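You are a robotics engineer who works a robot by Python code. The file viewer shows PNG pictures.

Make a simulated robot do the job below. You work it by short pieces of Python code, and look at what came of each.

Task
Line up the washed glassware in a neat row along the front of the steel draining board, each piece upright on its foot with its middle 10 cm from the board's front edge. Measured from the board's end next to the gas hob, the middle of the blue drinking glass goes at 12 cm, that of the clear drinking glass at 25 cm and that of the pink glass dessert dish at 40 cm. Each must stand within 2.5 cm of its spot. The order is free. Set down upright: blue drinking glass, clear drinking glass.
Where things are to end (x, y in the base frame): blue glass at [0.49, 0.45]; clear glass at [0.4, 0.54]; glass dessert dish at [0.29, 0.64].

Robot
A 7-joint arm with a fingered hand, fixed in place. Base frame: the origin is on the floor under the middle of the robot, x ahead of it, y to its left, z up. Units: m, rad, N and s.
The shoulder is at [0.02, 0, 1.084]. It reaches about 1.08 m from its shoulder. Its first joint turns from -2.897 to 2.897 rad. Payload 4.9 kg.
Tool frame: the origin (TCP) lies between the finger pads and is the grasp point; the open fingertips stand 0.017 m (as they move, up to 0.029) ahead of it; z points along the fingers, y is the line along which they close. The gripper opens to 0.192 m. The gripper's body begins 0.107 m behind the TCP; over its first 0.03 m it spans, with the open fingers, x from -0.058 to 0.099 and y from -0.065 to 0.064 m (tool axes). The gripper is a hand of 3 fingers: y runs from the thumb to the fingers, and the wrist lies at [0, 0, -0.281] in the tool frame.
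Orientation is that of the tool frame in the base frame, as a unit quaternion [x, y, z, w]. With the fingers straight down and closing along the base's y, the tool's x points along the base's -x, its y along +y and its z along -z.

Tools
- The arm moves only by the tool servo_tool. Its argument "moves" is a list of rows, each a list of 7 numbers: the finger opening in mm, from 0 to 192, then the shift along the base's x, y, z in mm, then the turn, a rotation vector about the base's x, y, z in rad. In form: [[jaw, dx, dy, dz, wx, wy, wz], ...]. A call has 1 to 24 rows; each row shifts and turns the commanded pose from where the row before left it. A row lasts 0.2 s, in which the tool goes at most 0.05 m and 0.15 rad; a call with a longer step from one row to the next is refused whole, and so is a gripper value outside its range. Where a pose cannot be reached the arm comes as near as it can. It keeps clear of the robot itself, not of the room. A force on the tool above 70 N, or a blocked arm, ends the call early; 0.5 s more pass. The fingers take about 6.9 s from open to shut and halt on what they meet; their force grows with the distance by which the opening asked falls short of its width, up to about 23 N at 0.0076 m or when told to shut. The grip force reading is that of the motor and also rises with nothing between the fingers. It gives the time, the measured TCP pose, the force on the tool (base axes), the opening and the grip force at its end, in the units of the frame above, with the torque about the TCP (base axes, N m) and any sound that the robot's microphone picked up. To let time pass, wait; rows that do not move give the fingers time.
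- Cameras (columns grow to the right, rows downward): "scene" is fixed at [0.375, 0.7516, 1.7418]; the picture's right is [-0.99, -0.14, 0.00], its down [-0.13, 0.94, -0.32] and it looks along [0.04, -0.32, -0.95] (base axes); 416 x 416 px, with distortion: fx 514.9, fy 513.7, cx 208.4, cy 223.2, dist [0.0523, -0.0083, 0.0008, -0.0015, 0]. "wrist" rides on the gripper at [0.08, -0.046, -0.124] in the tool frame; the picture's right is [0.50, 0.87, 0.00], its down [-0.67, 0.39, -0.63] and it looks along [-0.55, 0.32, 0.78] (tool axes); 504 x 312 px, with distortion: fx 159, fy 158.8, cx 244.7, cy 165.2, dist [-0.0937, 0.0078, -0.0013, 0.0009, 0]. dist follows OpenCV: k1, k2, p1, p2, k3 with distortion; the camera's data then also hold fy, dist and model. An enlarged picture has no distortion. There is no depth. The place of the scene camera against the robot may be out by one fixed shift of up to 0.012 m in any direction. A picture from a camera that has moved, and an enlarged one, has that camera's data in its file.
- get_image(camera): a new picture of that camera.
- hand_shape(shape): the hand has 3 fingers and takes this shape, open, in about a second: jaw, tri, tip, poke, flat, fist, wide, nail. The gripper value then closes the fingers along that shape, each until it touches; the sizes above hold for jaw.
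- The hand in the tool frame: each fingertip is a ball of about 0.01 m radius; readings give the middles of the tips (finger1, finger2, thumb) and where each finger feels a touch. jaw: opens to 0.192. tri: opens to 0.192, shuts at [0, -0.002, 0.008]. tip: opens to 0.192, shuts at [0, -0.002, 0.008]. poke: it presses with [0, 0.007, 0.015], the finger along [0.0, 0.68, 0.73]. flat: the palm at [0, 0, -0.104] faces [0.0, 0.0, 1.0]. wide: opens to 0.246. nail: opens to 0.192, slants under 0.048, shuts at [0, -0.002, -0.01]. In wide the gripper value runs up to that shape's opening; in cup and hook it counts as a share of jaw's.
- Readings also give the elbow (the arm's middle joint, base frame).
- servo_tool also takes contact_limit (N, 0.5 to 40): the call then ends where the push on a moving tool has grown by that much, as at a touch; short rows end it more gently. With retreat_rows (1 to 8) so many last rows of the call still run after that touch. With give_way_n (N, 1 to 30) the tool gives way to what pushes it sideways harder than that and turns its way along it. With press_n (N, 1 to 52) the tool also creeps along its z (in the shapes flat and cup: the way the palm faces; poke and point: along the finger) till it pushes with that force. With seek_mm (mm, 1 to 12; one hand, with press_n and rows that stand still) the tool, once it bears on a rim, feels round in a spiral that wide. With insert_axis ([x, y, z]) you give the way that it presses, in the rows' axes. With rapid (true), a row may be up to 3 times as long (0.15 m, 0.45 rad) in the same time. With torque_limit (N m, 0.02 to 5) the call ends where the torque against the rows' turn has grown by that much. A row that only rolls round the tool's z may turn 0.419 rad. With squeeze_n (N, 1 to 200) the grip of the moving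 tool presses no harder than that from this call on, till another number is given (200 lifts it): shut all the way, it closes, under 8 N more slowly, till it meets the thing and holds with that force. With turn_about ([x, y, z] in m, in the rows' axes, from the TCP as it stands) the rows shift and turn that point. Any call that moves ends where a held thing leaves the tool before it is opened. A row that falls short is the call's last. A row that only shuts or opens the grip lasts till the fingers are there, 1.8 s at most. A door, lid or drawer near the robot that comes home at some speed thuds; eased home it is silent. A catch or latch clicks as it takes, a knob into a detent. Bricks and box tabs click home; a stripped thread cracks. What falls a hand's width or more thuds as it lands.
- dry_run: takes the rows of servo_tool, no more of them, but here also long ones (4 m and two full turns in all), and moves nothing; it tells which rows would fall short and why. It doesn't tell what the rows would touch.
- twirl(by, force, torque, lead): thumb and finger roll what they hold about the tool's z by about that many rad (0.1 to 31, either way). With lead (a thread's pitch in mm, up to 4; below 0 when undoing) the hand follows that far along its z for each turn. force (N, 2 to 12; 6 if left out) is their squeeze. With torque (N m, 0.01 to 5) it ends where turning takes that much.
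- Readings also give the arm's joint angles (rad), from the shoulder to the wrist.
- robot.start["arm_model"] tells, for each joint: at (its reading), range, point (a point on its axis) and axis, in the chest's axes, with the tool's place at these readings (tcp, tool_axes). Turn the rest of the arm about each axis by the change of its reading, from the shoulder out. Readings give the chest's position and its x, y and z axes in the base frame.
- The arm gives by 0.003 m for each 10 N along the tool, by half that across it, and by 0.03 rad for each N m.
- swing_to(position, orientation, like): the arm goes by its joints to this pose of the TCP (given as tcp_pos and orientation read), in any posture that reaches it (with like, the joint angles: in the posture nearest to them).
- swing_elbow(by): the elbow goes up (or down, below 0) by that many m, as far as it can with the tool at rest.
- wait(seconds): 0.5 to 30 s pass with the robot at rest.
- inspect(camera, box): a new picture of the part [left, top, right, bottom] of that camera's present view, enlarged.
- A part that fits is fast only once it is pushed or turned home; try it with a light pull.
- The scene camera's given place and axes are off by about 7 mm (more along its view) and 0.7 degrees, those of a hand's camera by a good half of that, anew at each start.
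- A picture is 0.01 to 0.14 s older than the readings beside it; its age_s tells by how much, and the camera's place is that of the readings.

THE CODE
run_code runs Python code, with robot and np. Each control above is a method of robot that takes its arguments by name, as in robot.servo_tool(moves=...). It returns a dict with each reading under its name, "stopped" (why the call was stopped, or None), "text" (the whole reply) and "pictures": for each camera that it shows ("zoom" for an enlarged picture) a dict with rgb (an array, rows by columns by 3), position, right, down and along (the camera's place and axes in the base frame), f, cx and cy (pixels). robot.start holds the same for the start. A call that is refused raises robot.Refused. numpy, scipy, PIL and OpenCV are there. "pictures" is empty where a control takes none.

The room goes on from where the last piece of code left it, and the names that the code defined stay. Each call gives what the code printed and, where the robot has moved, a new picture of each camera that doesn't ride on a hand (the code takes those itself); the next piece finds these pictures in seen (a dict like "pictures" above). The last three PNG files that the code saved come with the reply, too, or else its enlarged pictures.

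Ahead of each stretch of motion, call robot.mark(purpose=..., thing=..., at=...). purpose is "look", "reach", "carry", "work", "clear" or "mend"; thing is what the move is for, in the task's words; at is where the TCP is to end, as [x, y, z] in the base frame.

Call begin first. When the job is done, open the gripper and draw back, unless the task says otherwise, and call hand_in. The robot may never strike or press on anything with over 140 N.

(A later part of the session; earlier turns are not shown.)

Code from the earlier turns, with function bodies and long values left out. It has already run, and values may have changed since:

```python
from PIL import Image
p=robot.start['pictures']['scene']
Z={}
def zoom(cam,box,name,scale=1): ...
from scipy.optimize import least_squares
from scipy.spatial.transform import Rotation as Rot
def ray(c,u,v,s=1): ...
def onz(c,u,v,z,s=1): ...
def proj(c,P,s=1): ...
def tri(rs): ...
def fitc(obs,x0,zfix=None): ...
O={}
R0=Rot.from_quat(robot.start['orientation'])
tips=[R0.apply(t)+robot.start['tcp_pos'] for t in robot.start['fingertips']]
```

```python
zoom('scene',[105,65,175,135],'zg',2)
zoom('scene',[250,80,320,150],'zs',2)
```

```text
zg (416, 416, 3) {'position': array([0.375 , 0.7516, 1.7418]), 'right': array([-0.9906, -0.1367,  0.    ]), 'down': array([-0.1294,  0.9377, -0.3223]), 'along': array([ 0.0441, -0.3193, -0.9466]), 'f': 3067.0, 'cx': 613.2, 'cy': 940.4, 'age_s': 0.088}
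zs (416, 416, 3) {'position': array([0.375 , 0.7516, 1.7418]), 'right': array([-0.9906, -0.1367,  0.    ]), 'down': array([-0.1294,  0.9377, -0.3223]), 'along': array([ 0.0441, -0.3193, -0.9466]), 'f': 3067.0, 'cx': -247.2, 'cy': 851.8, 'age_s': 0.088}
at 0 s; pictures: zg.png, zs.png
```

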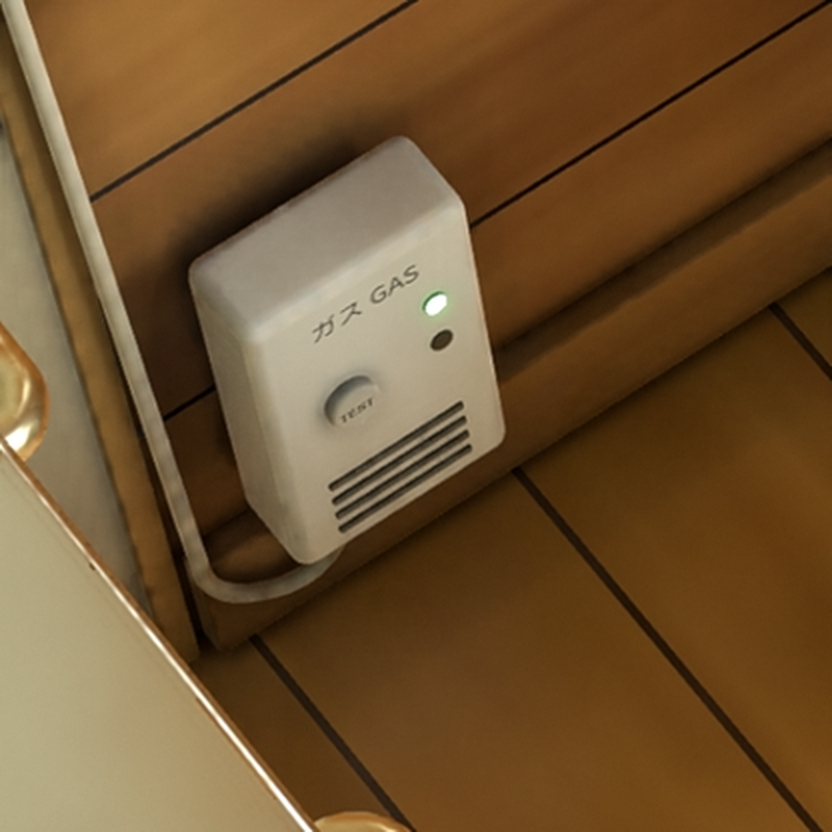

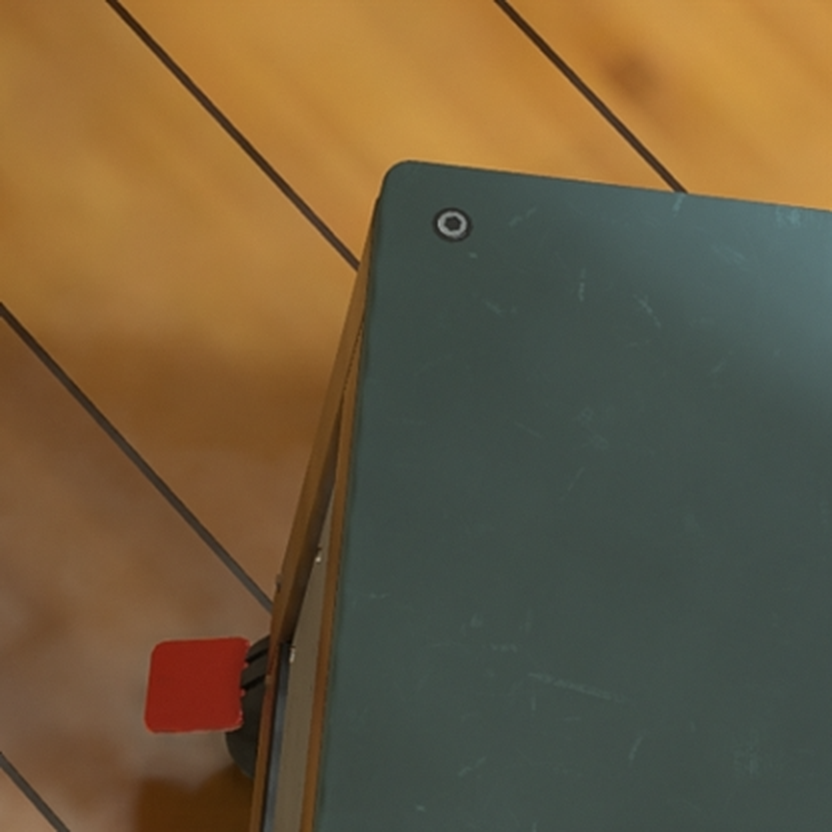

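```python
SP=p['position'].copy()
def corr(c,X):
    c=dict(c)
    M=np.stack([c['right'],c['down'],c['along']],1)
    x=X[:6] if np.allclose(c['position'],SP,atol=1e-3) else X[6:12]
    c['position']=c['position']+M@x[:3]
    M=M@Rot.from_rotvec(x[3:6]).as_matrix()
    c['right'],c['down'],c['along']=M.T
    return c
PT={'led':[('zg',435,303),('wf',267,535)],
    's1':[('zs',452,224),('wf',204,32)],
    's2':[('zf',136,169),('wf',675,343)],
    'corner':[('zk',437,397),('wk',309,390)],
    't1':[('zt',472,94),('wg',556,314)],
    't2':[('zt',733,637),('wg',989,279)]}
CI={'c_rim':[('zc',O['c_rim'][0][2]),('wg',O['c_rim'][1][2])],
    'c_base':[('zc',O['c_base'][0][2]),('wg',O['c_base'][1][2])],
    'b_rim':[('zb',O['b_rim'][0][2]),('wg',O['b_rim'][1][2])],
    'b_base':[('zb',O['b_base'][0][2]),('wg',O['b_base'][1][2])],
    'd_rim':[('zd',O['d_rim'][0][2]),('wd',O['d_rim'][1][2])],
    'd_in':[('zd',O['d_in'][0][2]),('wd',O['d_in'][1][2])]}
C0={'c_rim':[.62,.5,.93,.034],'c_base':[.62,.5,.83,.028],'b_rim':[.497,.61,.93,.034],'b_base':[.497,.61,.83,.028],'d_rim':[.41,.76,.88,.065],'d_in':[.41,.76,.84,.03]}
def perp(o,d,P): return np.cross(P-o,d)/np.linalg.norm(P-o)
def BA(extra=None):
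    pk=list(PT); ck=list(CI)
    x0=np.concatenate([np.zeros(12)]+[tri([ray(Z[n],u,v,2) for n,u,v in PT[k]])[0] for k in pk]+[C0[k] for k in ck])
    def un(x):
        P={k:x[12+3*i:15+3*i] for i,k in enumerate(pk)}; b=12+3*len(pk)
        C={k:x[b+4*i:b+4*i+4] for i,k in enumerate(ck)}; return P,C
    def f(x):
        P,C=un(x); cc={}
        def cam(n):
            if n not in cc: cc[n]=corr(Z[n],x)
            return cc[n]
        r=list(x[:3]/[.007,.007,.01])+list(x[3:6]/.008)+list(x[6:9]/.003)+list(x[9:12]/.005)
        for k in pk:
            for n,u,v in PT[k]:
                r+=list(perp(*ray(cam(n),u,v,2),P[k])/(0.7/Z[n]['f']+0.0003))
        for k in ck:
            for n,pts in CI[k]:
                for u,v in pts:
                    Q=onz(cam(n),u,v,C[k][2],2)
                    r.append((np.hypot(*(Q-C[k][:3])[:2])-C[k][3])/(0.0006 if n[0]=='z' else 0.001))
        r+=[(P['s1'][0]-P['s2'][0])/.001,(P['s1'][1]+P['s2'][1])/.002,(P['s1'][2]-P['s2'][2])/.001]
        for g in 'bc': r+=list((C[g+'_rim'][:2]-C[g+'_base'][:2])/.0003)
        r+=list((C['d_rim'][:2]-C['d_in'][:2])/.0003)
        r+=[(C['b_base'][2]-C['c_base'][2])/.0005,(P['corner'][2]-C['c_base'][2])/.003]
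        o,d=ray(cam('zf'),295,470,2); r+=list(np.cross(tips[1]-o,d)/.003)
        if extra: r+=extra(x,P,C,cam)
        return np.array(r)
    R=least_squares(f,x0,x_scale=0.01,loss='soft_l1',f_scale=2)
    P,C=un(R.x)
    print('X',R.x[:12].round(4),'rms',np.sqrt(np.mean(R.fun**2)).round(2),'max',np.abs(R.fun).max().round(1))
    for k in P: print(k,P[k].round(4))
    for k in C: print(k,C[k].round(4))
    return R.x[:12],P,C,R
X,P,C,R_=BA()
print(R_.fun[-14:].round(1))
zb=C['b_base'][2]
print('panel foot',onz(corr(Z['zp'],X),331,490,zb,2))
print('front edge',onz(corr(Z['zk'],X),437,391,zb,2),onz(corr(Z['zk'],X),812,830,zb,2),onz(corr(Z['ze'],X),176,0,zb,2),onz(corr(Z['ze'],X),830,800,zb,2))
print('bottle fronts',onz(corr(Z['wd'],X),462,531,zb,2),onz(corr(Z['wd'],X),675,502,zb,2))
print('dish foot front',onz(corr(Z['wd'],X),425,179,zb,2))
```

```text
X [ 0.0048 -0.0062  0.002   0.0067  0.0067  0.0007  0.0003 -0.0008 -0.001
  0.005  -0.0002  0.0008] rms 0.82 max 7.5
led [ 0.7317 -0.2501  0.1855]
s1 [ 0.2323 -0.2081  0.3055]
s2 [0.2321 0.2083 0.3055]
corner [0.4978 0.2988 0.8379]
t1 [0.6032 0.5636 0.844 ]
t2 [0.4865 0.7222 0.8428]
c_rim [0.6077 0.4928 0.9394 0.0331]
c_base [0.6079 0.4929 0.84   0.0259]
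b_rim [0.4846 0.6006 0.9388 0.0331]
b_base [0.4845 0.6007 0.84   0.0263]
d_rim [0.3958 0.7375 0.8935 0.0627]
d_in [0.3955 0.7374 0.8418 0.0297]
[ 0.2  0.1 -0.   0.3 -0.1 -0.6 -0.2  0.7  0.4 -0.1 -0.7  0.2 -0.7  0.2]
panel foot [0.70757347 0.50434667 0.83995822]
front edge [0.49777801 0.29861002 0.83995822] [0.42624961 0.36739424 0.83995822] [0.23891249 0.55353521 0.83995822] [0.07583558 0.71727945 0.83995822]
bottle fronts [0.51990837 0.85719523 0.83995822] [0.46115429 0.92072366 0.83995822]
dish foot front [0.37096151 0.72346912 0.83995822]
at 0 s; pictures: none, as the robot has not moved
```

```python
from scipy.interpolate import BSpline
S={'r':robot.start,'jaw':192.}
def path(ctrl,n,ease=True):
    ctrl=np.array(ctrl,float); m=len(ctrl); k=min(2,m-1)
    t=np.r_[[0]*k,np.linspace(0,1,m-k+1),[1]*k]
    Q=BSpline(t,ctrl,k)(np.linspace(0,1,800))
    s=np.r_[0,np.cumsum(np.linalg.norm(np.diff(Q,axis=0),axis=1))]
    a=np.linspace(0,1,n+1)
    if ease: a=(1-np.cos(np.pi*a))/2
    return np.stack([np.interp(a*s[-1],s,Q[:,i]) for i in range(3)],1)
def rows(ways,n,jaw=None,yaw=0,ease=True):
    Q=path([S['r']['tcp_pos']]+list(ways),n,ease)
    j=np.linspace(S['jaw'],S['jaw'] if jaw is None else jaw,n+1)[1:] if np.ndim(jaw)==0 else jaw
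    a=np.diff((1-np.cos(np.pi*np.linspace(0,1,n+1)))/2)
    return [[float(j[i]),*map(float,1000*(Q[i+1]-Q[i])),0,0,float(yaw*a[i])] for i in range(n)]
def run(m,**kw):
    r=robot.servo_tool(moves=m,**kw); S['r']=r; S['jaw']=m[-1][0]; print(r['text']); return r
def wrist(name='w'):
    c=robot.get_image(camera='wrist')['pictures']['wrist']; Z[name]=c
    Image.fromarray(c['rgb']).resize((1008,624),Image.LANCZOS).save(name+'.png'); return c
m=rows([[0.44,0.585,1.09],[0.486,0.599,1.0]],16,110)
print(robot.dry_run(moves=m)['text'])
robot.mark(purpose='reach',thing='blue drinking glass',at=[0.486,0.599,0.92])
run(m)
c=wrist('w1')
```

```text
every row is in reach
fingertips at the last pose, as now bent (base frame): [[0.395, 0.652, 0.992], [0.577, 0.653, 0.992], [0.486, 0.493, 0.992]]
t: 3.7
tcp_pos: [0.4856, 0.5995, 0.9998]
orientation: [-0.001, 1.0, -0.001, 0.0]
contact_force: [0.1, -0.8, -0.5]
ft_torque: [-0.06, 0.01, -0.01]
grip_width: 0.1059
grasp_force: 0.0
shape: jaw
fingertips: [[0.0518, 0.0316, 0.0074], [-0.0532, 0.0308, 0.0075], [0.0, -0.064, 0.0067]]
joint angles: [-1.0, 1.107, -0.065, 0.48, 0.0, 1.62, -0.571]
elbow: [0.2056, 0.284, 1.2222]
joints allow a turn about the tool's z of: [3.491, -2.443]
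chest position: [0.0002, -0.0005, 1.0855]
chest axes: [[1.0, 0.0004, -0.0001], [-0.0004, 1.0, -0.0002], [0.0001, 0.0002, 1.0]]
at 4 s; pictures: scene, w1.png
```

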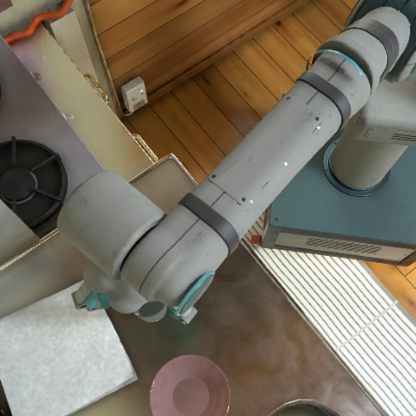

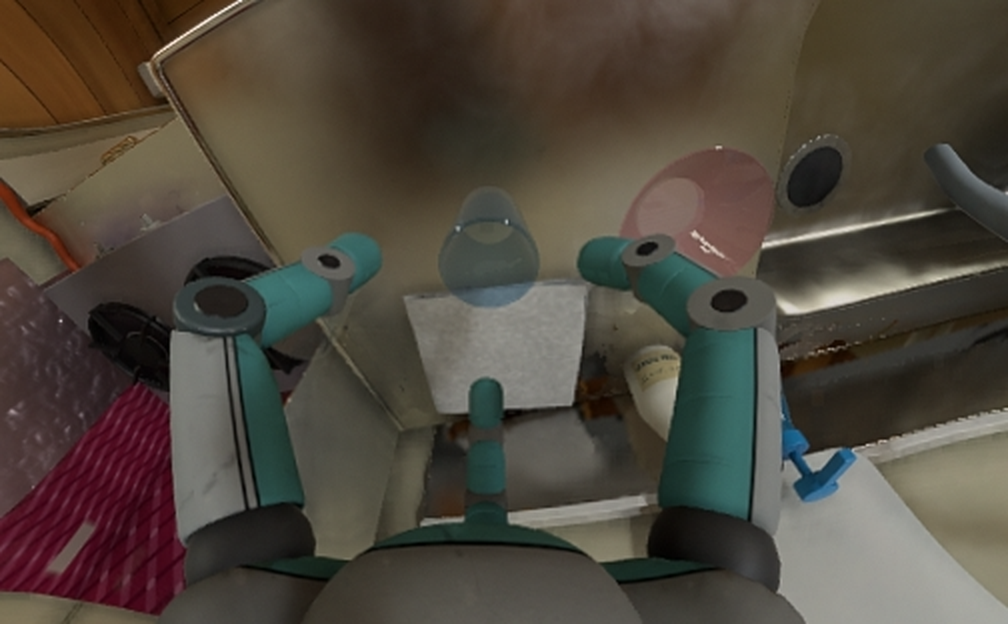

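```python
zoom('wrist',[195,85,300,160],'w1b',2)
zoom('wrist',[300,65,400,145],'w1d',2)
zoom('wrist',[55,15,115,60],'w1k',2)
for k,n in [('b_rim','w1b'),('d_rim','w1d')]:
    print(k,proj(corr(Z[n],X),C[k][:3],2))
print(proj(corr(Z['w1k'],X),P['corner'],2),proj(corr(Z['w1b'],X),[P['t1'],P['t2']],2))
```

```text
w1b (313, 504, 3) {'position': array([0.4069, 0.5532, 1.1238]), 'right': array([-5.023e-01,  8.647e-01, -8.000e-04]), 'down': array([0.671 , 0.3904, 0.6304]), 'along': array([ 0.5455,  0.3161, -0.7762]), 'f': 638.2, 'cx': 240.4, 'cy': 333.6, 'age_s': 0.087}
w1d (313, 504, 3) {'position': array([0.4069, 0.5532, 1.1238]), 'right': array([-5.023e-01,  8.647e-01, -8.000e-04]), 'down': array([0.671 , 0.3904, 0.6304]), 'along': array([ 0.5455,  0.3161, -0.7762]), 'f': 518.0, 'cx': -133.3, 'cy': 379.0, 'age_s': 0.087}
w1k (313, 504, 3) {'position': array([0.4069, 0.5532, 1.1238]), 'right': array([-5.023e-01,  8.647e-01, -8.000e-04]), 'down': array([0.671 , 0.3904, 0.6304]), 'along': array([ 0.5455,  0.3161, -0.7762]), 'f': 608.2, 'cx': 1021.9, 'cy': 767.4, 'age_s': 0.087}
b_rim [[492.79581128 388.5846427 ]]
d_rim [[468.95060743 406.73193034]]
[[370.2253568  171.70768862]] [[133.22112835 519.68573135]
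 [909.42394647 444.04349216]]
at 4 s; pictures: w1b.png, w1d.png, w1k.png
```

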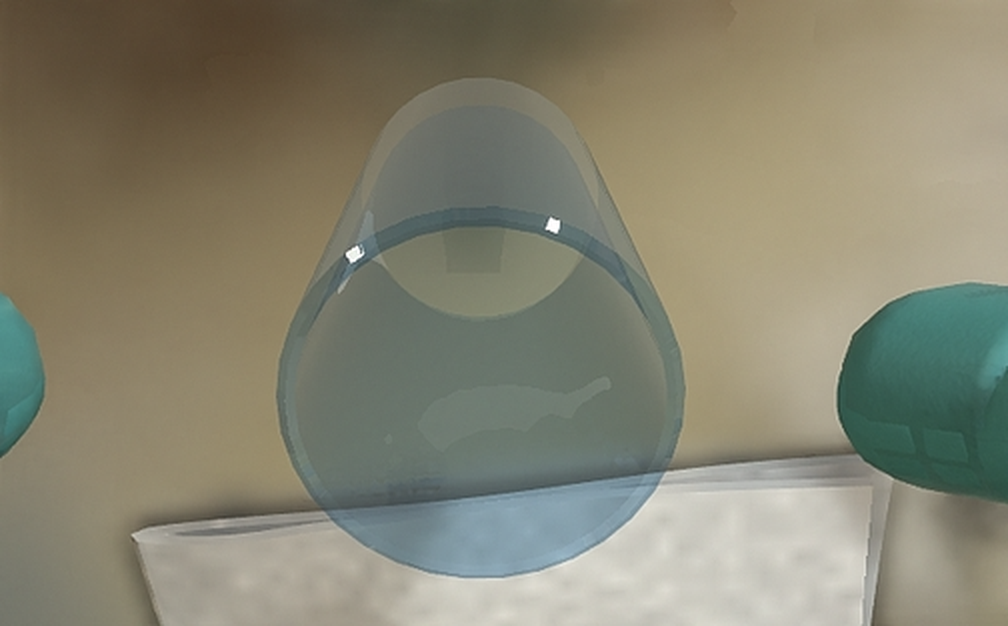

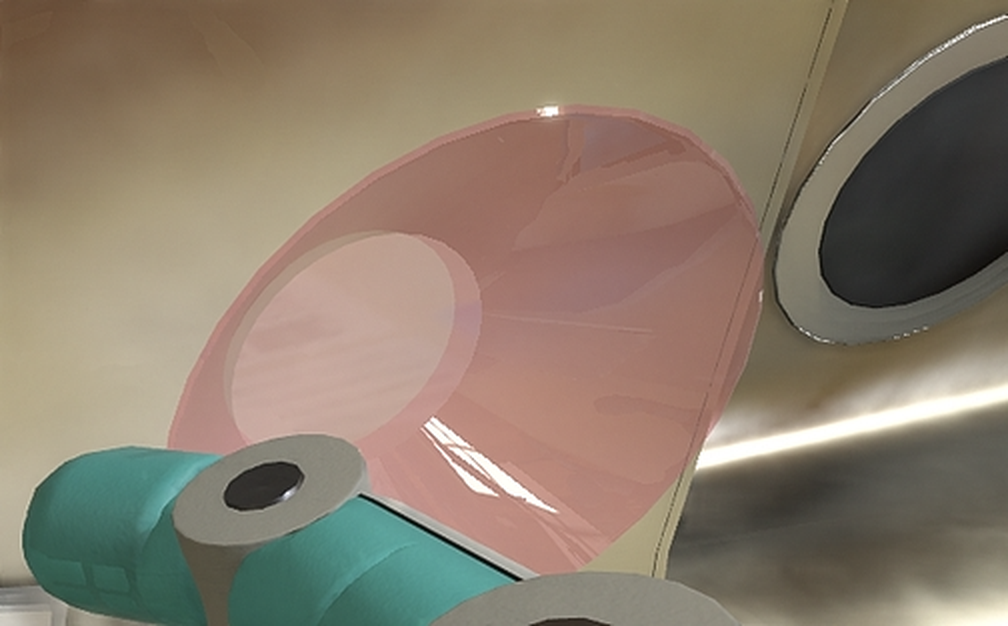

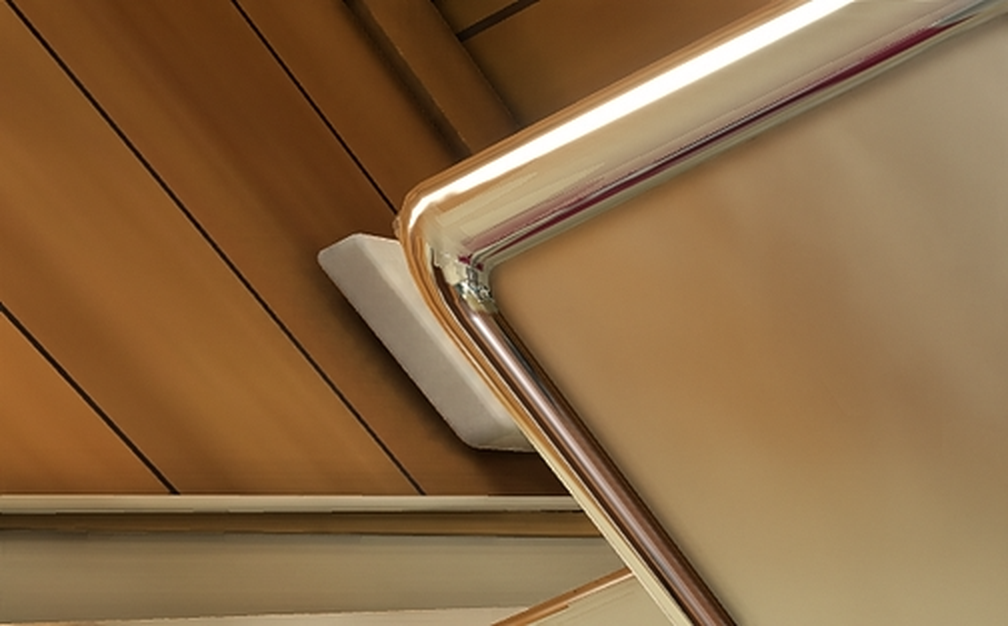

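```python
PT['corner'].append(('w1k',398,222)); PT['t1'].append(('w1b',132,535)); PT['t2'].append(('w1b',897,449))
CI['b_rim'].append(('w1b',[(277,395),(480,206),(685,385),(485,578),(335,525),(635,515),(335,262),(620,252)]))
CI['b_base'].append(('w1b',[(478,77),(420,94),(385,128),(535,92),(572,122)]))
CI['d_rim'].append(('w1d',[(168,435),(215,322),(310,215),(440,135),(580,105),(695,135),(762,235),(745,365),(625,535)]))
X,P,C,R_=BA()
zb=C['b_base'][2]
print('front edge',onz(corr(Z['zk'],X),437,391,zb,2),onz(corr(Z['ze'],X),830,800,zb,2))
print(np.where(np.abs(R_.fun)>2.5),R_.fun[np.abs(R_.fun)>2.5].round(1))
```

```text
X [-0.0013 -0.0056 -0.0074  0.0059  0.0104  0.0028  0.0021 -0.0022 -0.0022
  0.0053 -0.0021  0.0039] rms 0.81 max 7.4
led [ 0.7345 -0.2605  0.1703]
s1 [ 0.2296 -0.2098  0.303 ]
s2 [0.23   0.2094 0.3029]
corner [0.5014 0.2955 0.8306]
t1 [0.6095 0.5649 0.8375]
t2 [0.4902 0.7259 0.8351]
c_rim [0.6139 0.4926 0.9337 0.0337]
c_base [0.6141 0.4926 0.8326 0.0265]
b_rim [0.489  0.6026 0.9332 0.0337]
b_base [0.4889 0.6027 0.8325 0.0267]
d_rim [0.3991 0.7421 0.887  0.0638]
d_in [0.3988 0.742  0.8347 0.0302]
front edge [0.50132469 0.295355   0.83253942] [0.07298719 0.72255172 0.83253942]
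(array([131]),) [7.4]
at 4 s; pictures: none, as the robot has not moved
```

```python
def knuckle(c,u,v,s,ang,off):
    o,d=ray(corr(c,X),u,v,s); T=np.array(S['r']['tcp_pos'])
    e=np.array([np.cos(ang),np.sin(ang),0]); n=np.array([-e[1],e[0],0]); n*=np.sign((o-T)@n)
    Q=o+d*((off-(o-T)@n)/(d@n)); return round((Q-T)@e,4),round((Q-T)[2],4)
print('knuckles r,dz',knuckle(Z['w1'],729,300,2,np.radians(150),.013),knuckle(Z['w1'],648,248,2,np.radians(150),.012))
robot.mark(purpose='reach',thing='blue drinking glass',at=[0.489,0.603,0.908])
m=rows([[0.489,0.603,0.97],[0.489,0.603,0.908]],8,np.array([110,110,108,104,100,96,92,88]))
r=run(m)
if not r['stopped'] and np.linalg.norm(r['contact_force'])<3:
    r=run([[55,0,0,0,0,0,0]]+[[55,0,0,0,0,0,0]]*3,squeeze_n=10)
c=wrist('w2')
```

```text
knuckles r,dz (np.float64(0.0807), np.float64(0.0584)) (np.float64(0.0745), np.float64(0.0182))
t: 5.8
tcp_pos: [0.4905, 0.6032, 0.9086]
orientation: [-0.001, 1.0, 0.0, 0.0]
contact_force: [-0.9, -0.9, -0.4]
ft_torque: [-0.02, -0.05, -0.02]
grip_width: 0.0862
grasp_force: 0.0
shape: jaw
fingertips: [[0.0446, 0.026, 0.0071], [-0.0454, 0.0257, 0.0076], [0.0002, -0.0532, 0.0081]]
joint angles: [-0.998, 1.077, 0.044, 0.597, 0.0, 1.424, -0.572]
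elbow: [0.2036, 0.2873, 1.2127]
joints allow a turn about the tool's z of: [3.491, -2.443]
chest position: [0.0002, -0.0006, 1.0855]
chest axes: [[1.0, 0.0004, -0.0001], [-0.0004, 1.0, -0.0001], [0.0001, 0.0001, 1.0]]
t: 7.3
tcp_pos: [0.4905, 0.6032, 0.9086]
orientation: [-0.002, 1.0, 0.0, 0.0]
contact_force: [-0.3, -0.1, -0.7]
mean force: [-0.2, 0.23, -0.12]
ft_torque: [-0.02, 0.04, 0.01]
grip_width: 0.0587
grasp_force: 9.9
shape: jaw
fingertips: [[0.0325, 0.0193, 0.0073], [-0.0322, 0.0183, 0.0074], [-0.0004, -0.0383, 0.0061]]
touch: [[0.0276, 0.0138, 0.0071], [-0.0272, 0.0129, 0.0068], [0.0003, -0.0305, 0.0065]]
joint angles: [-0.998, 1.077, 0.044, 0.597, 0.0, 1.424, -0.572]
elbow: [0.2036, 0.2873, 1.2127]
joints allow a turn about the tool's z of: [3.491, -2.443]
chest position: [0.0002, -0.0006, 1.0855]
chest axes: [[1.0, 0.0004, -0.0001], [-0.0004, 1.0, -0.0001], [0.0001, 0.0001, 1.0]]
at 7 s; pictures: scene, w2.png
```

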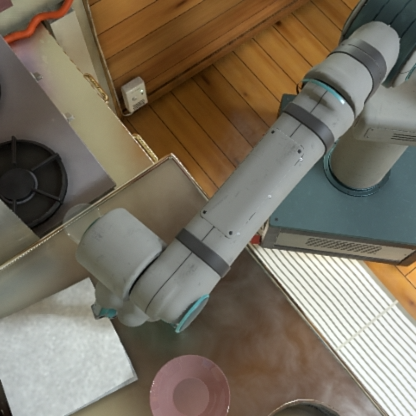

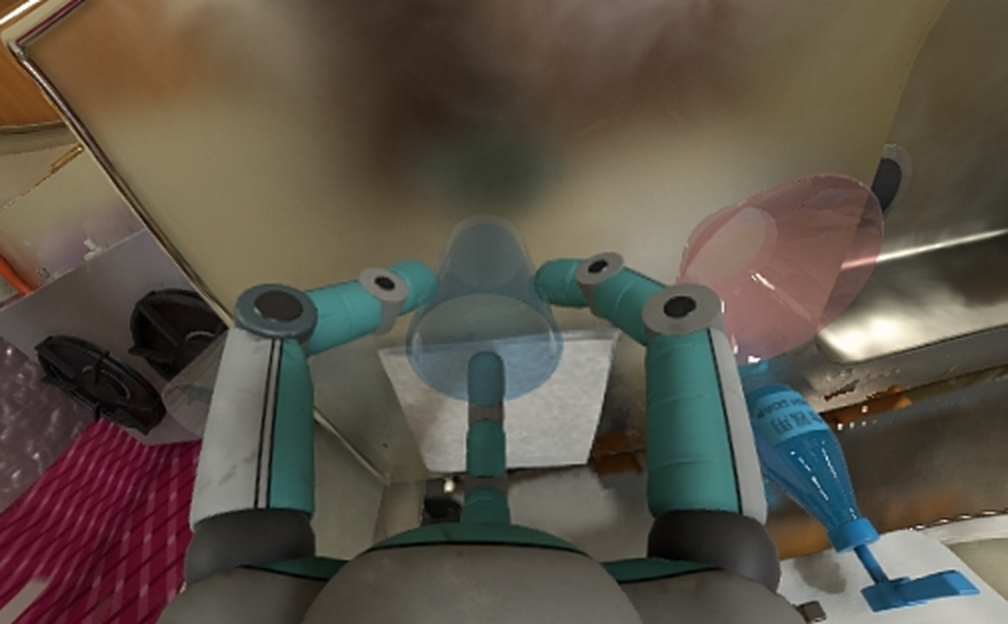

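```python
zg=S['r']['tcp_pos'][2]
robot.mark(purpose='carry',thing='blue drinking glass',at=[0.489,0.449,zg])
m=rows([[0.49,0.603,zg+0.045],[0.488,0.449,zg+0.055],[0.488,0.449,zg+0.007]],14,yaw=np.radians(18))
r=run(m)
c=wrist('w3')
if not r['stopped'] and r['grasp_force']>5:
    r=run([[55,0,0,-2.5,0,0,0]]*2+[[55,0,0,-1.5,0,0,0]]*3,contact_limit=3)
c=wrist('w4')
```

```text
t: 10.4
tcp_pos: [0.4881, 0.4482, 0.9155]
orientation: [-0.155, 0.988, -0.001, 0.001]
contact_force: [0.2, -0.5, -1.2]
ft_torque: [-0.01, -0.03, 0.0]
grip_width: 0.0588
grasp_force: 9.8
shape: jaw
fingertips: [[0.0307, 0.0182, 0.0055], [-0.031, 0.0184, 0.0069], [-0.0002, -0.04, 0.0078]]
touch: [[0.0264, 0.013, 0.0058], [-0.0262, 0.0125, 0.0061], [-0.0003, -0.0329, 0.0078]]
joint angles: [-0.871, 0.515, 0.288, 1.204, -0.002, 1.136, -1.009]
elbow: [0.1803, 0.1878, 1.339]
joints allow a turn about the tool's z of: [4.014, -1.92]
chest position: [0.0002, -0.0006, 1.0855]
chest axes: [[1.0, 0.0004, -0.0001], [-0.0004, 1.0, -0.0001], [0.0001, 0.0001, 1.0]]
t: 11.5
tcp_pos: [0.4872, 0.4497, 0.9147]
orientation: [-0.155, 0.988, -0.002, 0.001]
contact_force: [-0.1, -0.6, -0.5]
ft_torque: [0.02, 0.02, 0.0]
grip_width: 0.0588
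grasp_force: 9.8
shape: jaw
fingertips: [[0.0311, 0.0182, 0.0066], [-0.031, 0.0184, 0.0069], [-0.0002, -0.04, 0.0078]]
touch: [[0.0261, 0.0125, 0.0056], [-0.0263, 0.0124, 0.0062], [0.0002, -0.0328, 0.0071]]
joint angles: [-0.873, 0.515, 0.29, 1.204, -0.003, 1.134, -1.007]
elbow: [0.1803, 0.1878, 1.339]
joints allow a turn about the tool's z of: [4.014, -1.92]
chest position: [0.0002, -0.0006, 1.0855]
chest axes: [[1.0, 0.0004, -0.0001], [-0.0004, 1.0, -0.0001], [0.0001, 0.0001, 1.0]]
stopped in row 3: the force on the tool changed by as much as was asked; the commanded pose now lies on the row's line, as far along as the tool got
at 11 s; pictures: scene, w3.png, w4.png
```

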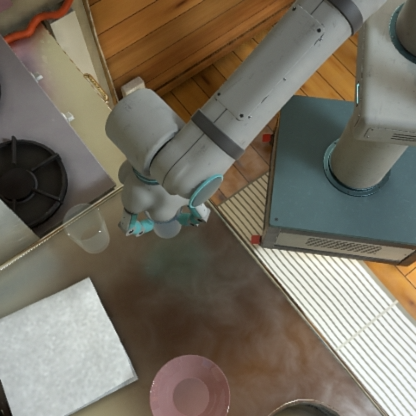

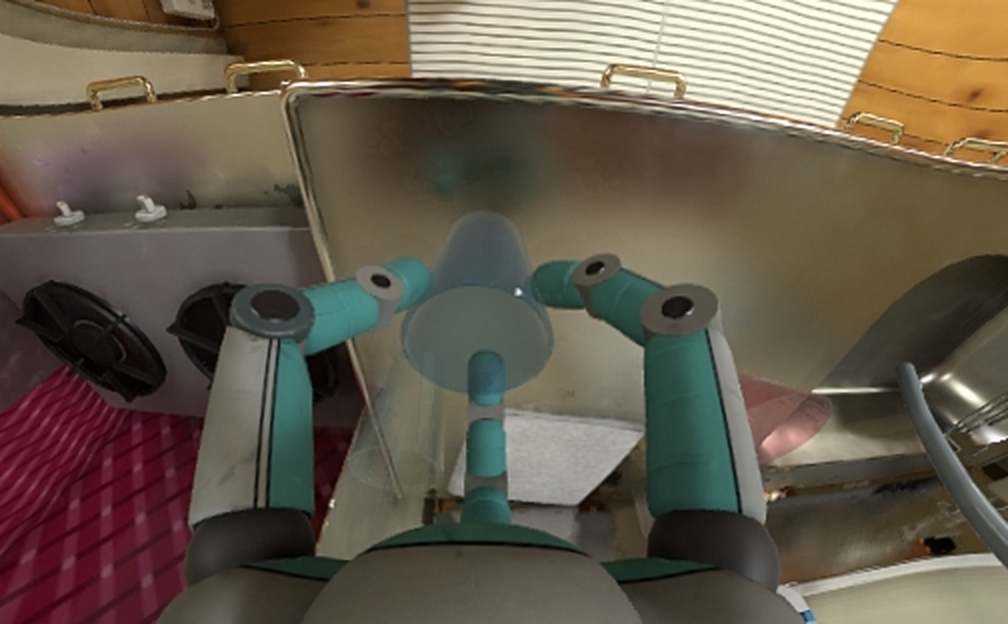

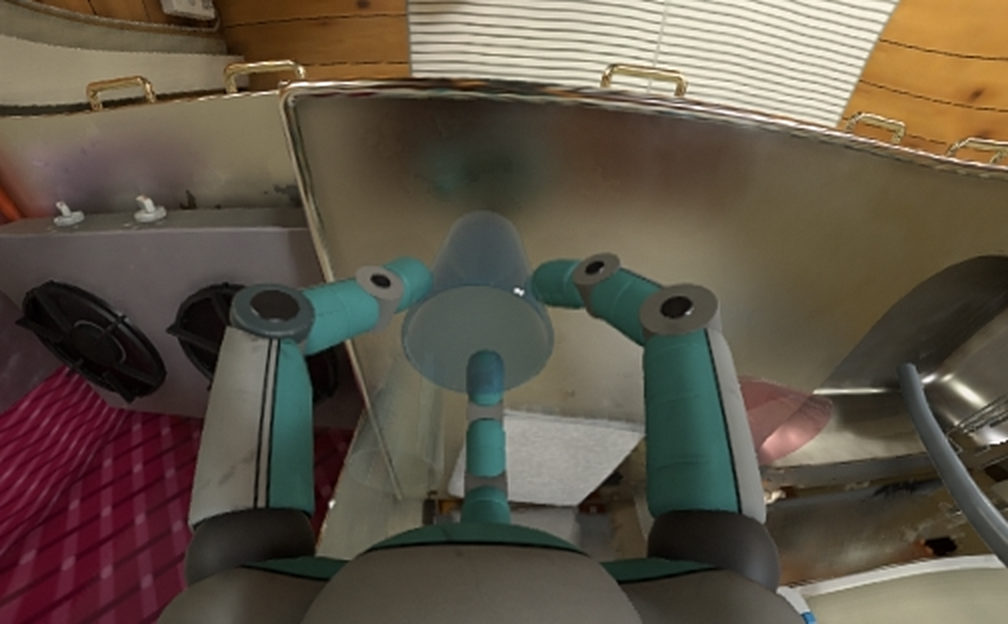

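```python
zoom('wrist',[185,98,295,204],'w4b',2)
zoom('scene',[130,180,200,250],'z4',2)
r=robot.wait(seconds=0.5); print(r['text'])
```

```text
w4b (313, 504, 3) {'position': array([0.4247, 0.3816, 1.0379]), 'right': array([-0.7414,  0.6711, -0.0031]), 'down': array([0.5198, 0.5772, 0.6298]), 'along': array([ 0.4245,  0.4653, -0.7768]), 'f': 455.5, 'cx': 266.4, 'cy': 198.6, 'age_s': 0.105}
z4 (416, 416, 3) {'position': array([0.375 , 0.7516, 1.7418]), 'right': array([-0.9906, -0.1367,  0.    ]), 'down': array([-0.1294,  0.9377, -0.3223]), 'along': array([ 0.0441, -0.3193, -0.9466]), 'f': 3051.9, 'cx': 464.8, 'cy': 256.5, 'age_s': 0.093}
t: 12.0
tcp_pos: [0.4868, 0.4495, 0.9148]
orientation: [-0.155, 0.988, -0.002, 0.001]
contact_force: [0.0, -0.5, -1.7]
mean force: [-0.43, 0.24, -1.74]
ft_torque: [-0.01, 0.04, -0.02]
grip_width: 0.0588
grasp_force: 10.1
shape: jaw
fingertips: [[0.0311, 0.0182, 0.0066], [-0.031, 0.0184, 0.0069], [-0.0002, -0.04, 0.0078]]
touch: [[0.0259, 0.013, 0.0057], [-0.0257, 0.0126, 0.0054], [-0.0005, -0.0329, 0.0072]]
joint angles: [-0.871, 0.513, 0.29, 1.208, -0.002, 1.133, -1.009]
elbow: [0.1794, 0.1912, 1.3415]
chest position: [0.0002, -0.0006, 1.0855]
chest axes: [[1.0, 0.0004, -0.0001], [-0.0004, 1.0, -0.0001], [0.0001, 0.0001, 1.0]]
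at 12 s; pictures: scene, w4b.png, z4.png
```

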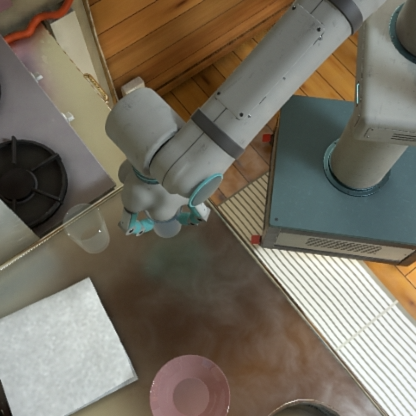

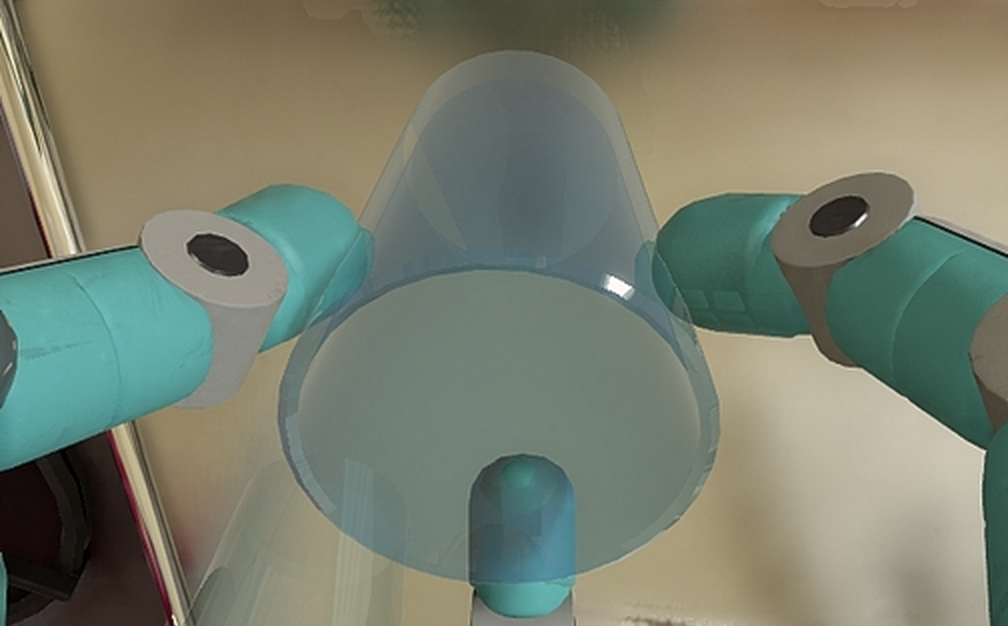

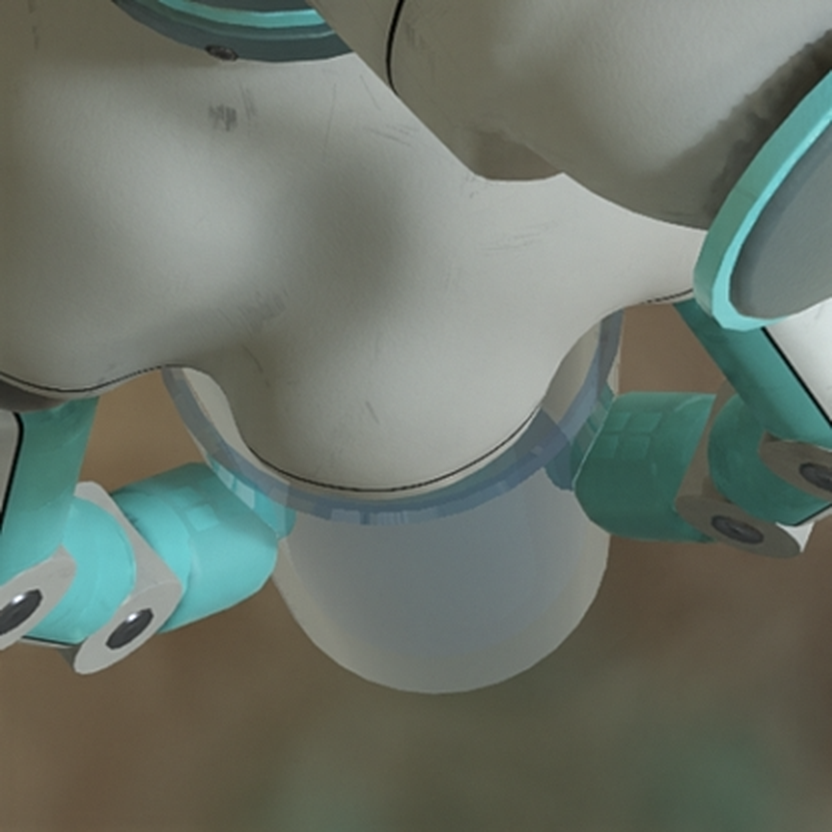

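```python
def fitr(obs,x0,rfix):
    def f(x):
        return [np.hypot(*(onz(corr(Z[n],X),u,v,x[2],2)[:2]-x[:2]))-rfix for n,pts in obs for u,v in pts]
    R=least_squares(f,x0); return R.x.round(4),np.abs(R.fun).max().round(4)
rim=[('w4b',[(278,415),(495,263),(720,425),(500,583),(340,530),(660,535),(350,300),(650,305)])]
print(fitr(rim,[.487,.45,.93],.0337))
print(fitr(rim+[('z4',[(162,372),(215,463),(390,525),(540,468),(621,320),(300,512)])],[.487,.45,.93],.0337))
print(fitr([('w4b',[(515,50),(455,67),(425,98),(580,70),(612,102)]),('z4',[(440,693),(340,662),(288,600),(550,650),(606,565)])],[.487,.45,.83],.0267))
```

```text
(array([0.4894, 0.4474, 0.9313]), np.float64(0.0008))
(array([0.4881, 0.4459, 0.9333]), np.float64(0.0017))
(array([0.4865, 0.446 , 0.8348]), np.float64(0.0004))
at 12 s; pictures: none, as the robot has not moved
```

```python
r=run([[55,0,0,-1,0,0,0]]*3+[[55,0,0,0,0,0,0]]*3,contact_limit=5)
```

```text
t: 13.4
tcp_pos: [0.4859, 0.45, 0.9133]
orientation: [-0.155, 0.988, -0.002, 0.001]
contact_force: [-0.9, -0.5, 0.1]
ft_torque: [-0.04, -0.04, 0.0]
grip_width: 0.0579
grasp_force: 9.8
shape: jaw
fingertips: [[0.0323, 0.0175, 0.0076], [-0.031, 0.0184, 0.0069], [-0.0002, -0.04, 0.0078]]
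touch: [[0.0268, 0.0123, 0.0067], [-0.0265, 0.0128, 0.0062], [0.0003, -0.0329, 0.0068]]
joint angles: [-0.873, 0.515, 0.29, 1.204, -0.003, 1.134, -1.007]
elbow: [0.1793, 0.1915, 1.3393]
joints allow a turn about the tool's z of: [4.014, -1.92]
chest position: [0.0002, -0.0006, 1.0855]
chest axes: [[1.0, 0.0004, -0.0001], [-0.0004, 1.0, -0.0001], [0.0001, 0.0001, 1.0]]
stopped in row 4: the force on the tool changed by as much as was asked; the commanded pose now lies on the row's line, as far along as the tool got
at 13 s; pictures: scene
```

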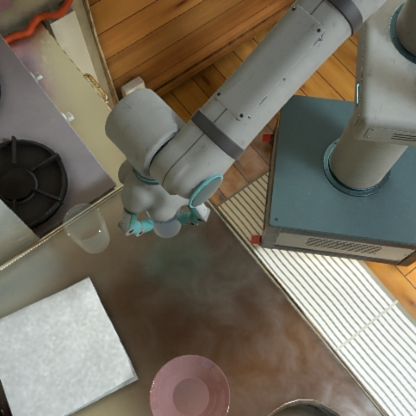

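```python
pf=onz(corr(Z['zp'],X),331,490,zb,2); print('panel foot',pf)
o,d=ray(corr(Z['wp'],X),290,390,2); t=((pf-o)[:2]@d[:2])/(d[:2]@d[:2]); print('panel top',o+t*d)
T=S['r']['tcp_pos']
S['jaw']=86
m=rows([[T[0],T[1],0.96],[T[0],T[1],1.01],[0.612,0.492,1.015],[0.613,0.4926,0.985]],13,np.minimum(86+4*np.arange(1,14),106))
print(robot.dry_run(moves=m+[[106,0,0,-80,0,0,0]])['text'])
robot.mark(purpose='clear',thing='blue drinking glass',at=[T[0],T[1],0.98])
r=run([[86,0,0,0,0,0,0]])
robot.mark(purpose='reach',thing='clear drinking glass',at=[0.614,0.4926,0.906])
r=run(m)
c=wrist('w5')
zoom('wrist',[195,85,300,170],'w5c',2)
zoom('scene',[130,180,200,250],'z5',2)
```

```text
panel foot [0.71519427 0.50410499 0.83253942]
panel top [0.71551845 0.50071769 1.04802408]
every row is in reach
fingertips at the last pose, as now bent (base frame): [[0.579, 0.498, 0.898], [0.639, 0.518, 0.898], [0.627, 0.454, 0.898]]
t: 14.7
tcp_pos: [0.4859, 0.45, 0.913]
orientation: [-0.155, 0.988, -0.002, 0.001]
contact_force: [-0.3, 0.3, 1.1]
mean force: [0.14, -0.19, 0.19]
ft_torque: [-0.02, -0.02, 0.0]
grip_width: 0.0863
grasp_force: 0.1
shape: jaw
fingertips: [[0.046, 0.0261, 0.0075], [-0.0449, 0.0257, 0.0065], [-0.0008, -0.0535, 0.0082]]
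joint angles: [-0.871, 0.515, 0.29, 1.206, -0.002, 1.133, -1.009]
elbow: [0.1793, 0.1915, 1.3393]
joints allow a turn about the tool's z of: [4.014, -1.92]
chest position: [0.0002, -0.0006, 1.0855]
chest axes: [[1.0, 0.0004, -0.0001], [-0.0004, 1.0, -0.0001], [0.0001, 0.0001, 1.0]]
t: 17.9
tcp_pos: [0.6139, 0.4908, 0.9837]
orientation: [-0.155, 0.988, -0.001, 0.001]
contact_force: [0.3, -0.9, 0.5]
ft_torque: [-0.03, 0.01, -0.03]
grip_width: 0.1056
grasp_force: 0.0
shape: jaw
fingertips: [[0.0538, 0.031, 0.0067], [-0.0539, 0.0305, 0.0081], [0.0001, -0.0613, 0.0076]]
joint angles: [-0.78, 1.344, -0.197, 0.272, -0.002, 1.723, -1.101]
elbow: [0.2732, 0.2526, 1.162]
joints allow a turn about the tool's z of: [0.698, 0.0]
chest position: [0.0002, -0.0006, 1.0855]
chest axes: [[1.0, 0.0004, -0.0001], [-0.0004, 1.0, -0.0001], [0.0001, 0.0001, 1.0]]
w5c (313, 504, 3) {'position': array([0.5524, 0.4227, 1.1092]), 'right': array([-0.7402,  0.6725, -0.0014]), 'down': array([0.5214, 0.5751, 0.6304]), 'along': array([ 0.4247,  0.4659, -0.7763]), 'f': 564.7, 'cx': 241.8, 'cy': 295.1, 'age_s': 0.102}
z5 (416, 416, 3) {'position': array([0.375 , 0.7516, 1.7418]), 'right': array([-0.9906, -0.1367,  0.    ]), 'down': array([-0.1294,  0.9377, -0.3223]), 'along': array([ 0.0441, -0.3193, -0.9466]), 'f': 3051.9, 'cx': 464.8, 'cy': 256.5, 'age_s': 0.089}
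at 18 s; pictures: scene, w5.png, w5c.png, z5.png
```

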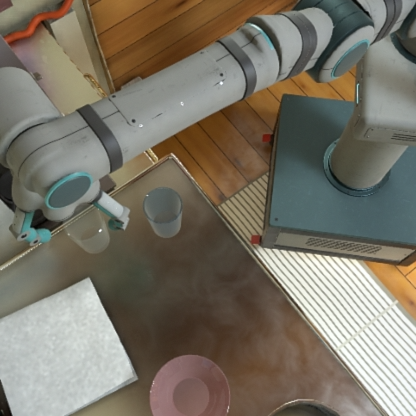

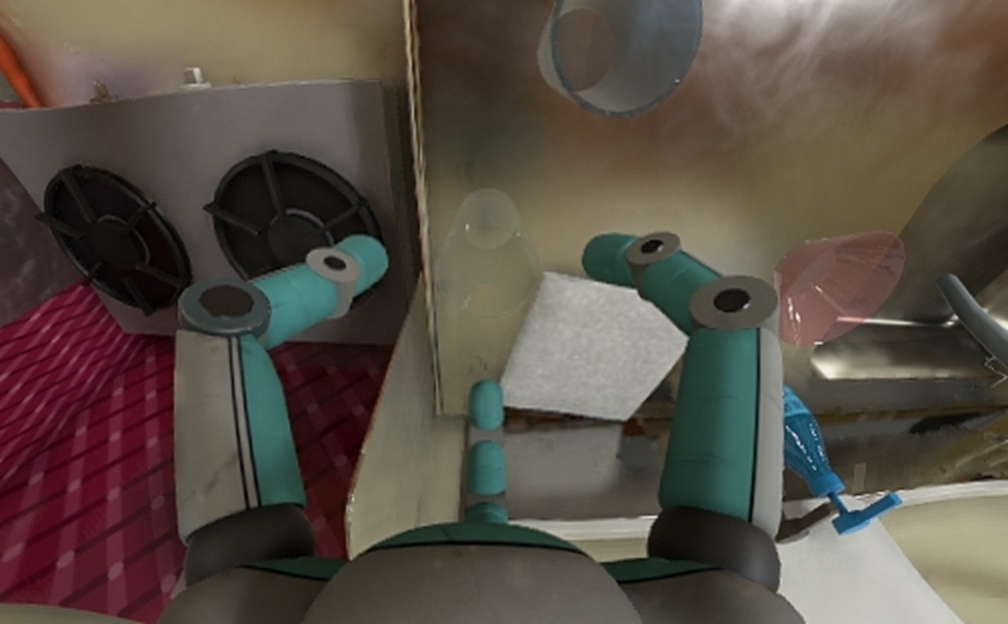

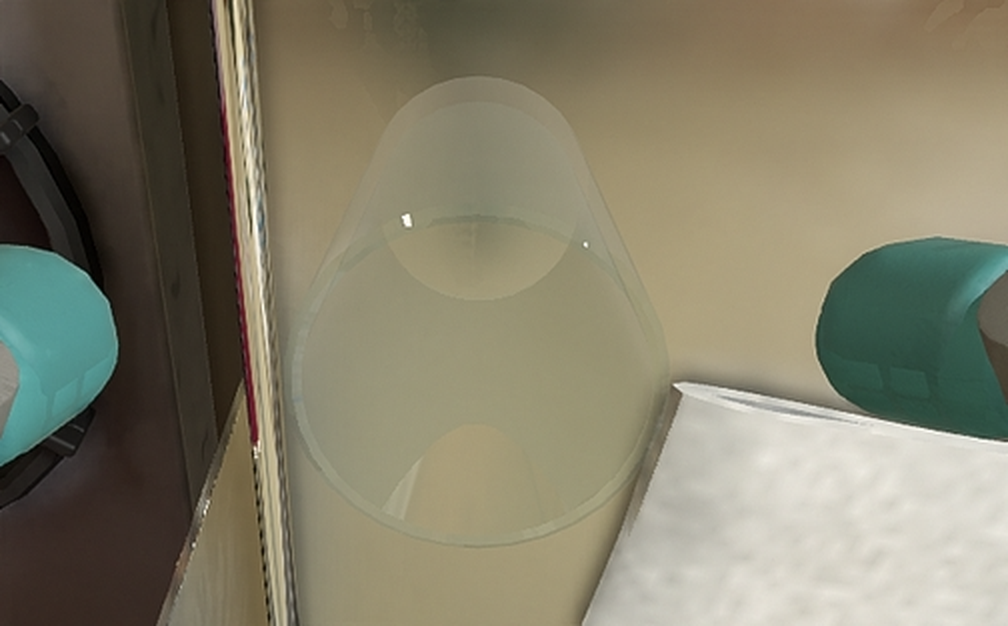

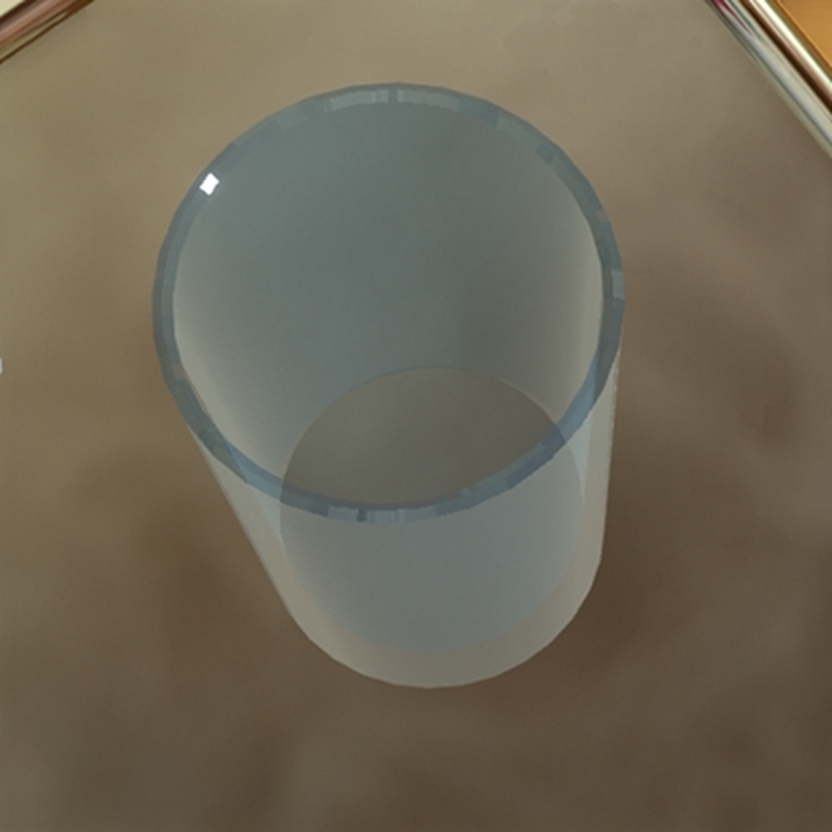

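```python
PT['t1'].append(('w5c',672,384))
CI['c_rim'].append(('w5c',[(288,380),(478,206),(670,375),(480,547),(345,500),(615,498),(340,255)]))
CI['c_base'].append(('w5c',[(478,76),(425,90),(392,120),(535,93),(566,120)]))
CI['b2_rim']=[('z5',[(152,305),(392,82),(625,298),(388,522),(220,148),(558,146),(222,462),(555,455)])]; C0['b2_rim']=[.488,.447,.933,.0337]
def ex(x,P,C,cam): return [(C['b2_rim'][2]-C['b_rim'][2])/.0002,(C['b2_rim'][3]-C['b_rim'][3])/.0002]
X,P,C,R_=BA(ex)
print(fitr([CI['c_rim'][-1]],[.61,.49,.93],.0337))
T=S['r']['tcp_pos']
print(robot.dry_run(moves=[[106,0,0,-78,0,0,0],[106,-10,10,40,0,0,0],[106,-90,75,0,0,0,-0.1],[106,-117,-37,-40,0,0,-0.2]])['text'])
```

```text
X [-0.0018 -0.0041 -0.0092  0.0055  0.0101  0.0022  0.0037 -0.001  -0.0016
  0.0056 -0.002   0.0039] rms 0.77 max 7.3
led [ 0.7364 -0.2601  0.1672]
s1 [ 0.23   -0.2104  0.2991]
s2 [0.2303 0.2101 0.2991]
corner [0.5019 0.2974 0.8306]
t1 [0.6107 0.5671 0.8365]
t2 [0.4906 0.7283 0.835 ]
c_rim [0.6147 0.4948 0.9336 0.0337]
c_base [0.6149 0.4948 0.8324 0.0266]
b_rim [0.4895 0.6049 0.9331 0.0338]
b_base [0.4894 0.6049 0.8324 0.0267]
d_rim [0.3994 0.7445 0.887  0.0639]
d_in [0.3991 0.7444 0.8347 0.0302]
b2_rim [0.4885 0.4468 0.9331 0.0338]
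(array([0.6154, 0.4954, 0.9325]), np.float64(0.0003))
every row is in reach
fingertips at the last pose, as now bent (base frame): [[0.343, 0.57, 0.9], [0.451, 0.571, 0.899], [0.398, 0.478, 0.9]]
at 18 s; pictures: scene
```

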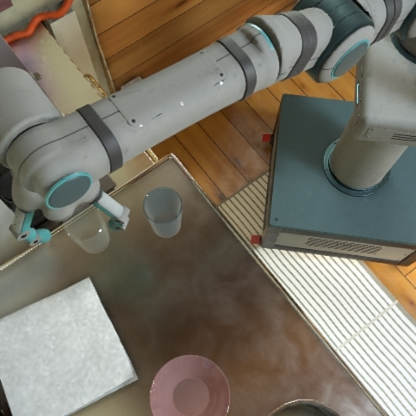

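```python
robot.mark(purpose='reach',thing='clear drinking glass',at=[0.615,0.495,0.905])
m=rows([[0.615,0.495,0.965],[0.615,0.495,0.905]],8,np.array([106,106,106,102,98,94,90,86]))
r=run(m)
if not r['stopped'] and np.linalg.norm(r['contact_force'])<3:
    r=run([[54,0,0,0,0,0,0]]*3,squeeze_n=12)
c=wrist('w6')
```

```text
t: 20.0
tcp_pos: [0.6167, 0.497, 0.9061]
orientation: [-0.155, 0.988, -0.001, 0.001]
contact_force: [0.5, -0.3, 1.2]
ft_torque: [0.01, -0.02, -0.01]
grip_width: 0.0836
grasp_force: 0.0
shape: jaw
fingertips: [[0.0446, 0.0264, 0.0083], [-0.0449, 0.0245, 0.008], [-0.0005, -0.0531, 0.0072]]
joint angles: [-0.784, 1.225, -0.117, 0.564, -0.002, 1.47, -1.098]
elbow: [0.2677, 0.2463, 1.1888]
joints allow a turn about the tool's z of: [4.014, -1.92]
chest position: [0.0002, -0.0006, 1.0855]
chest axes: [[1.0, 0.0004, -0.0001], [-0.0004, 1.0, -0.0001], [0.0001, 0.0001, 1.0]]
t: 22.1
tcp_pos: [0.6158, 0.4956, 0.9062]
orientation: [-0.155, 0.988, -0.001, 0.001]
contact_force: [-0.4, -0.1, 0.3]
mean force: [0.15, 0.04, 0.14]
ft_torque: [0.02, 0.02, 0.02]
grip_width: 0.0591
grasp_force: 12.3
shape: jaw
fingertips: [[0.0328, 0.0188, 0.0072], [-0.0308, 0.0188, 0.0069], [-0.0005, -0.0378, 0.0067]]
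touch: [[0.0263, 0.0176, 0.006], [-0.0251, 0.015, 0.0057], [-0.0019, -0.0319, 0.0057]]
joint angles: [-0.782, 1.22, -0.115, 0.569, -0.002, 1.47, -1.1]
elbow: [0.2651, 0.2473, 1.1934]
joints allow a turn about the tool's z of: [4.014, -1.92]
chest position: [0.0002, -0.0006, 1.0855]
chest axes: [[1.0, 0.0004, -0.0001], [-0.0004, 1.0, -0.0001], [0.0001, 0.0001, 1.0]]
at 22 s; pictures: scene, w6.png
```

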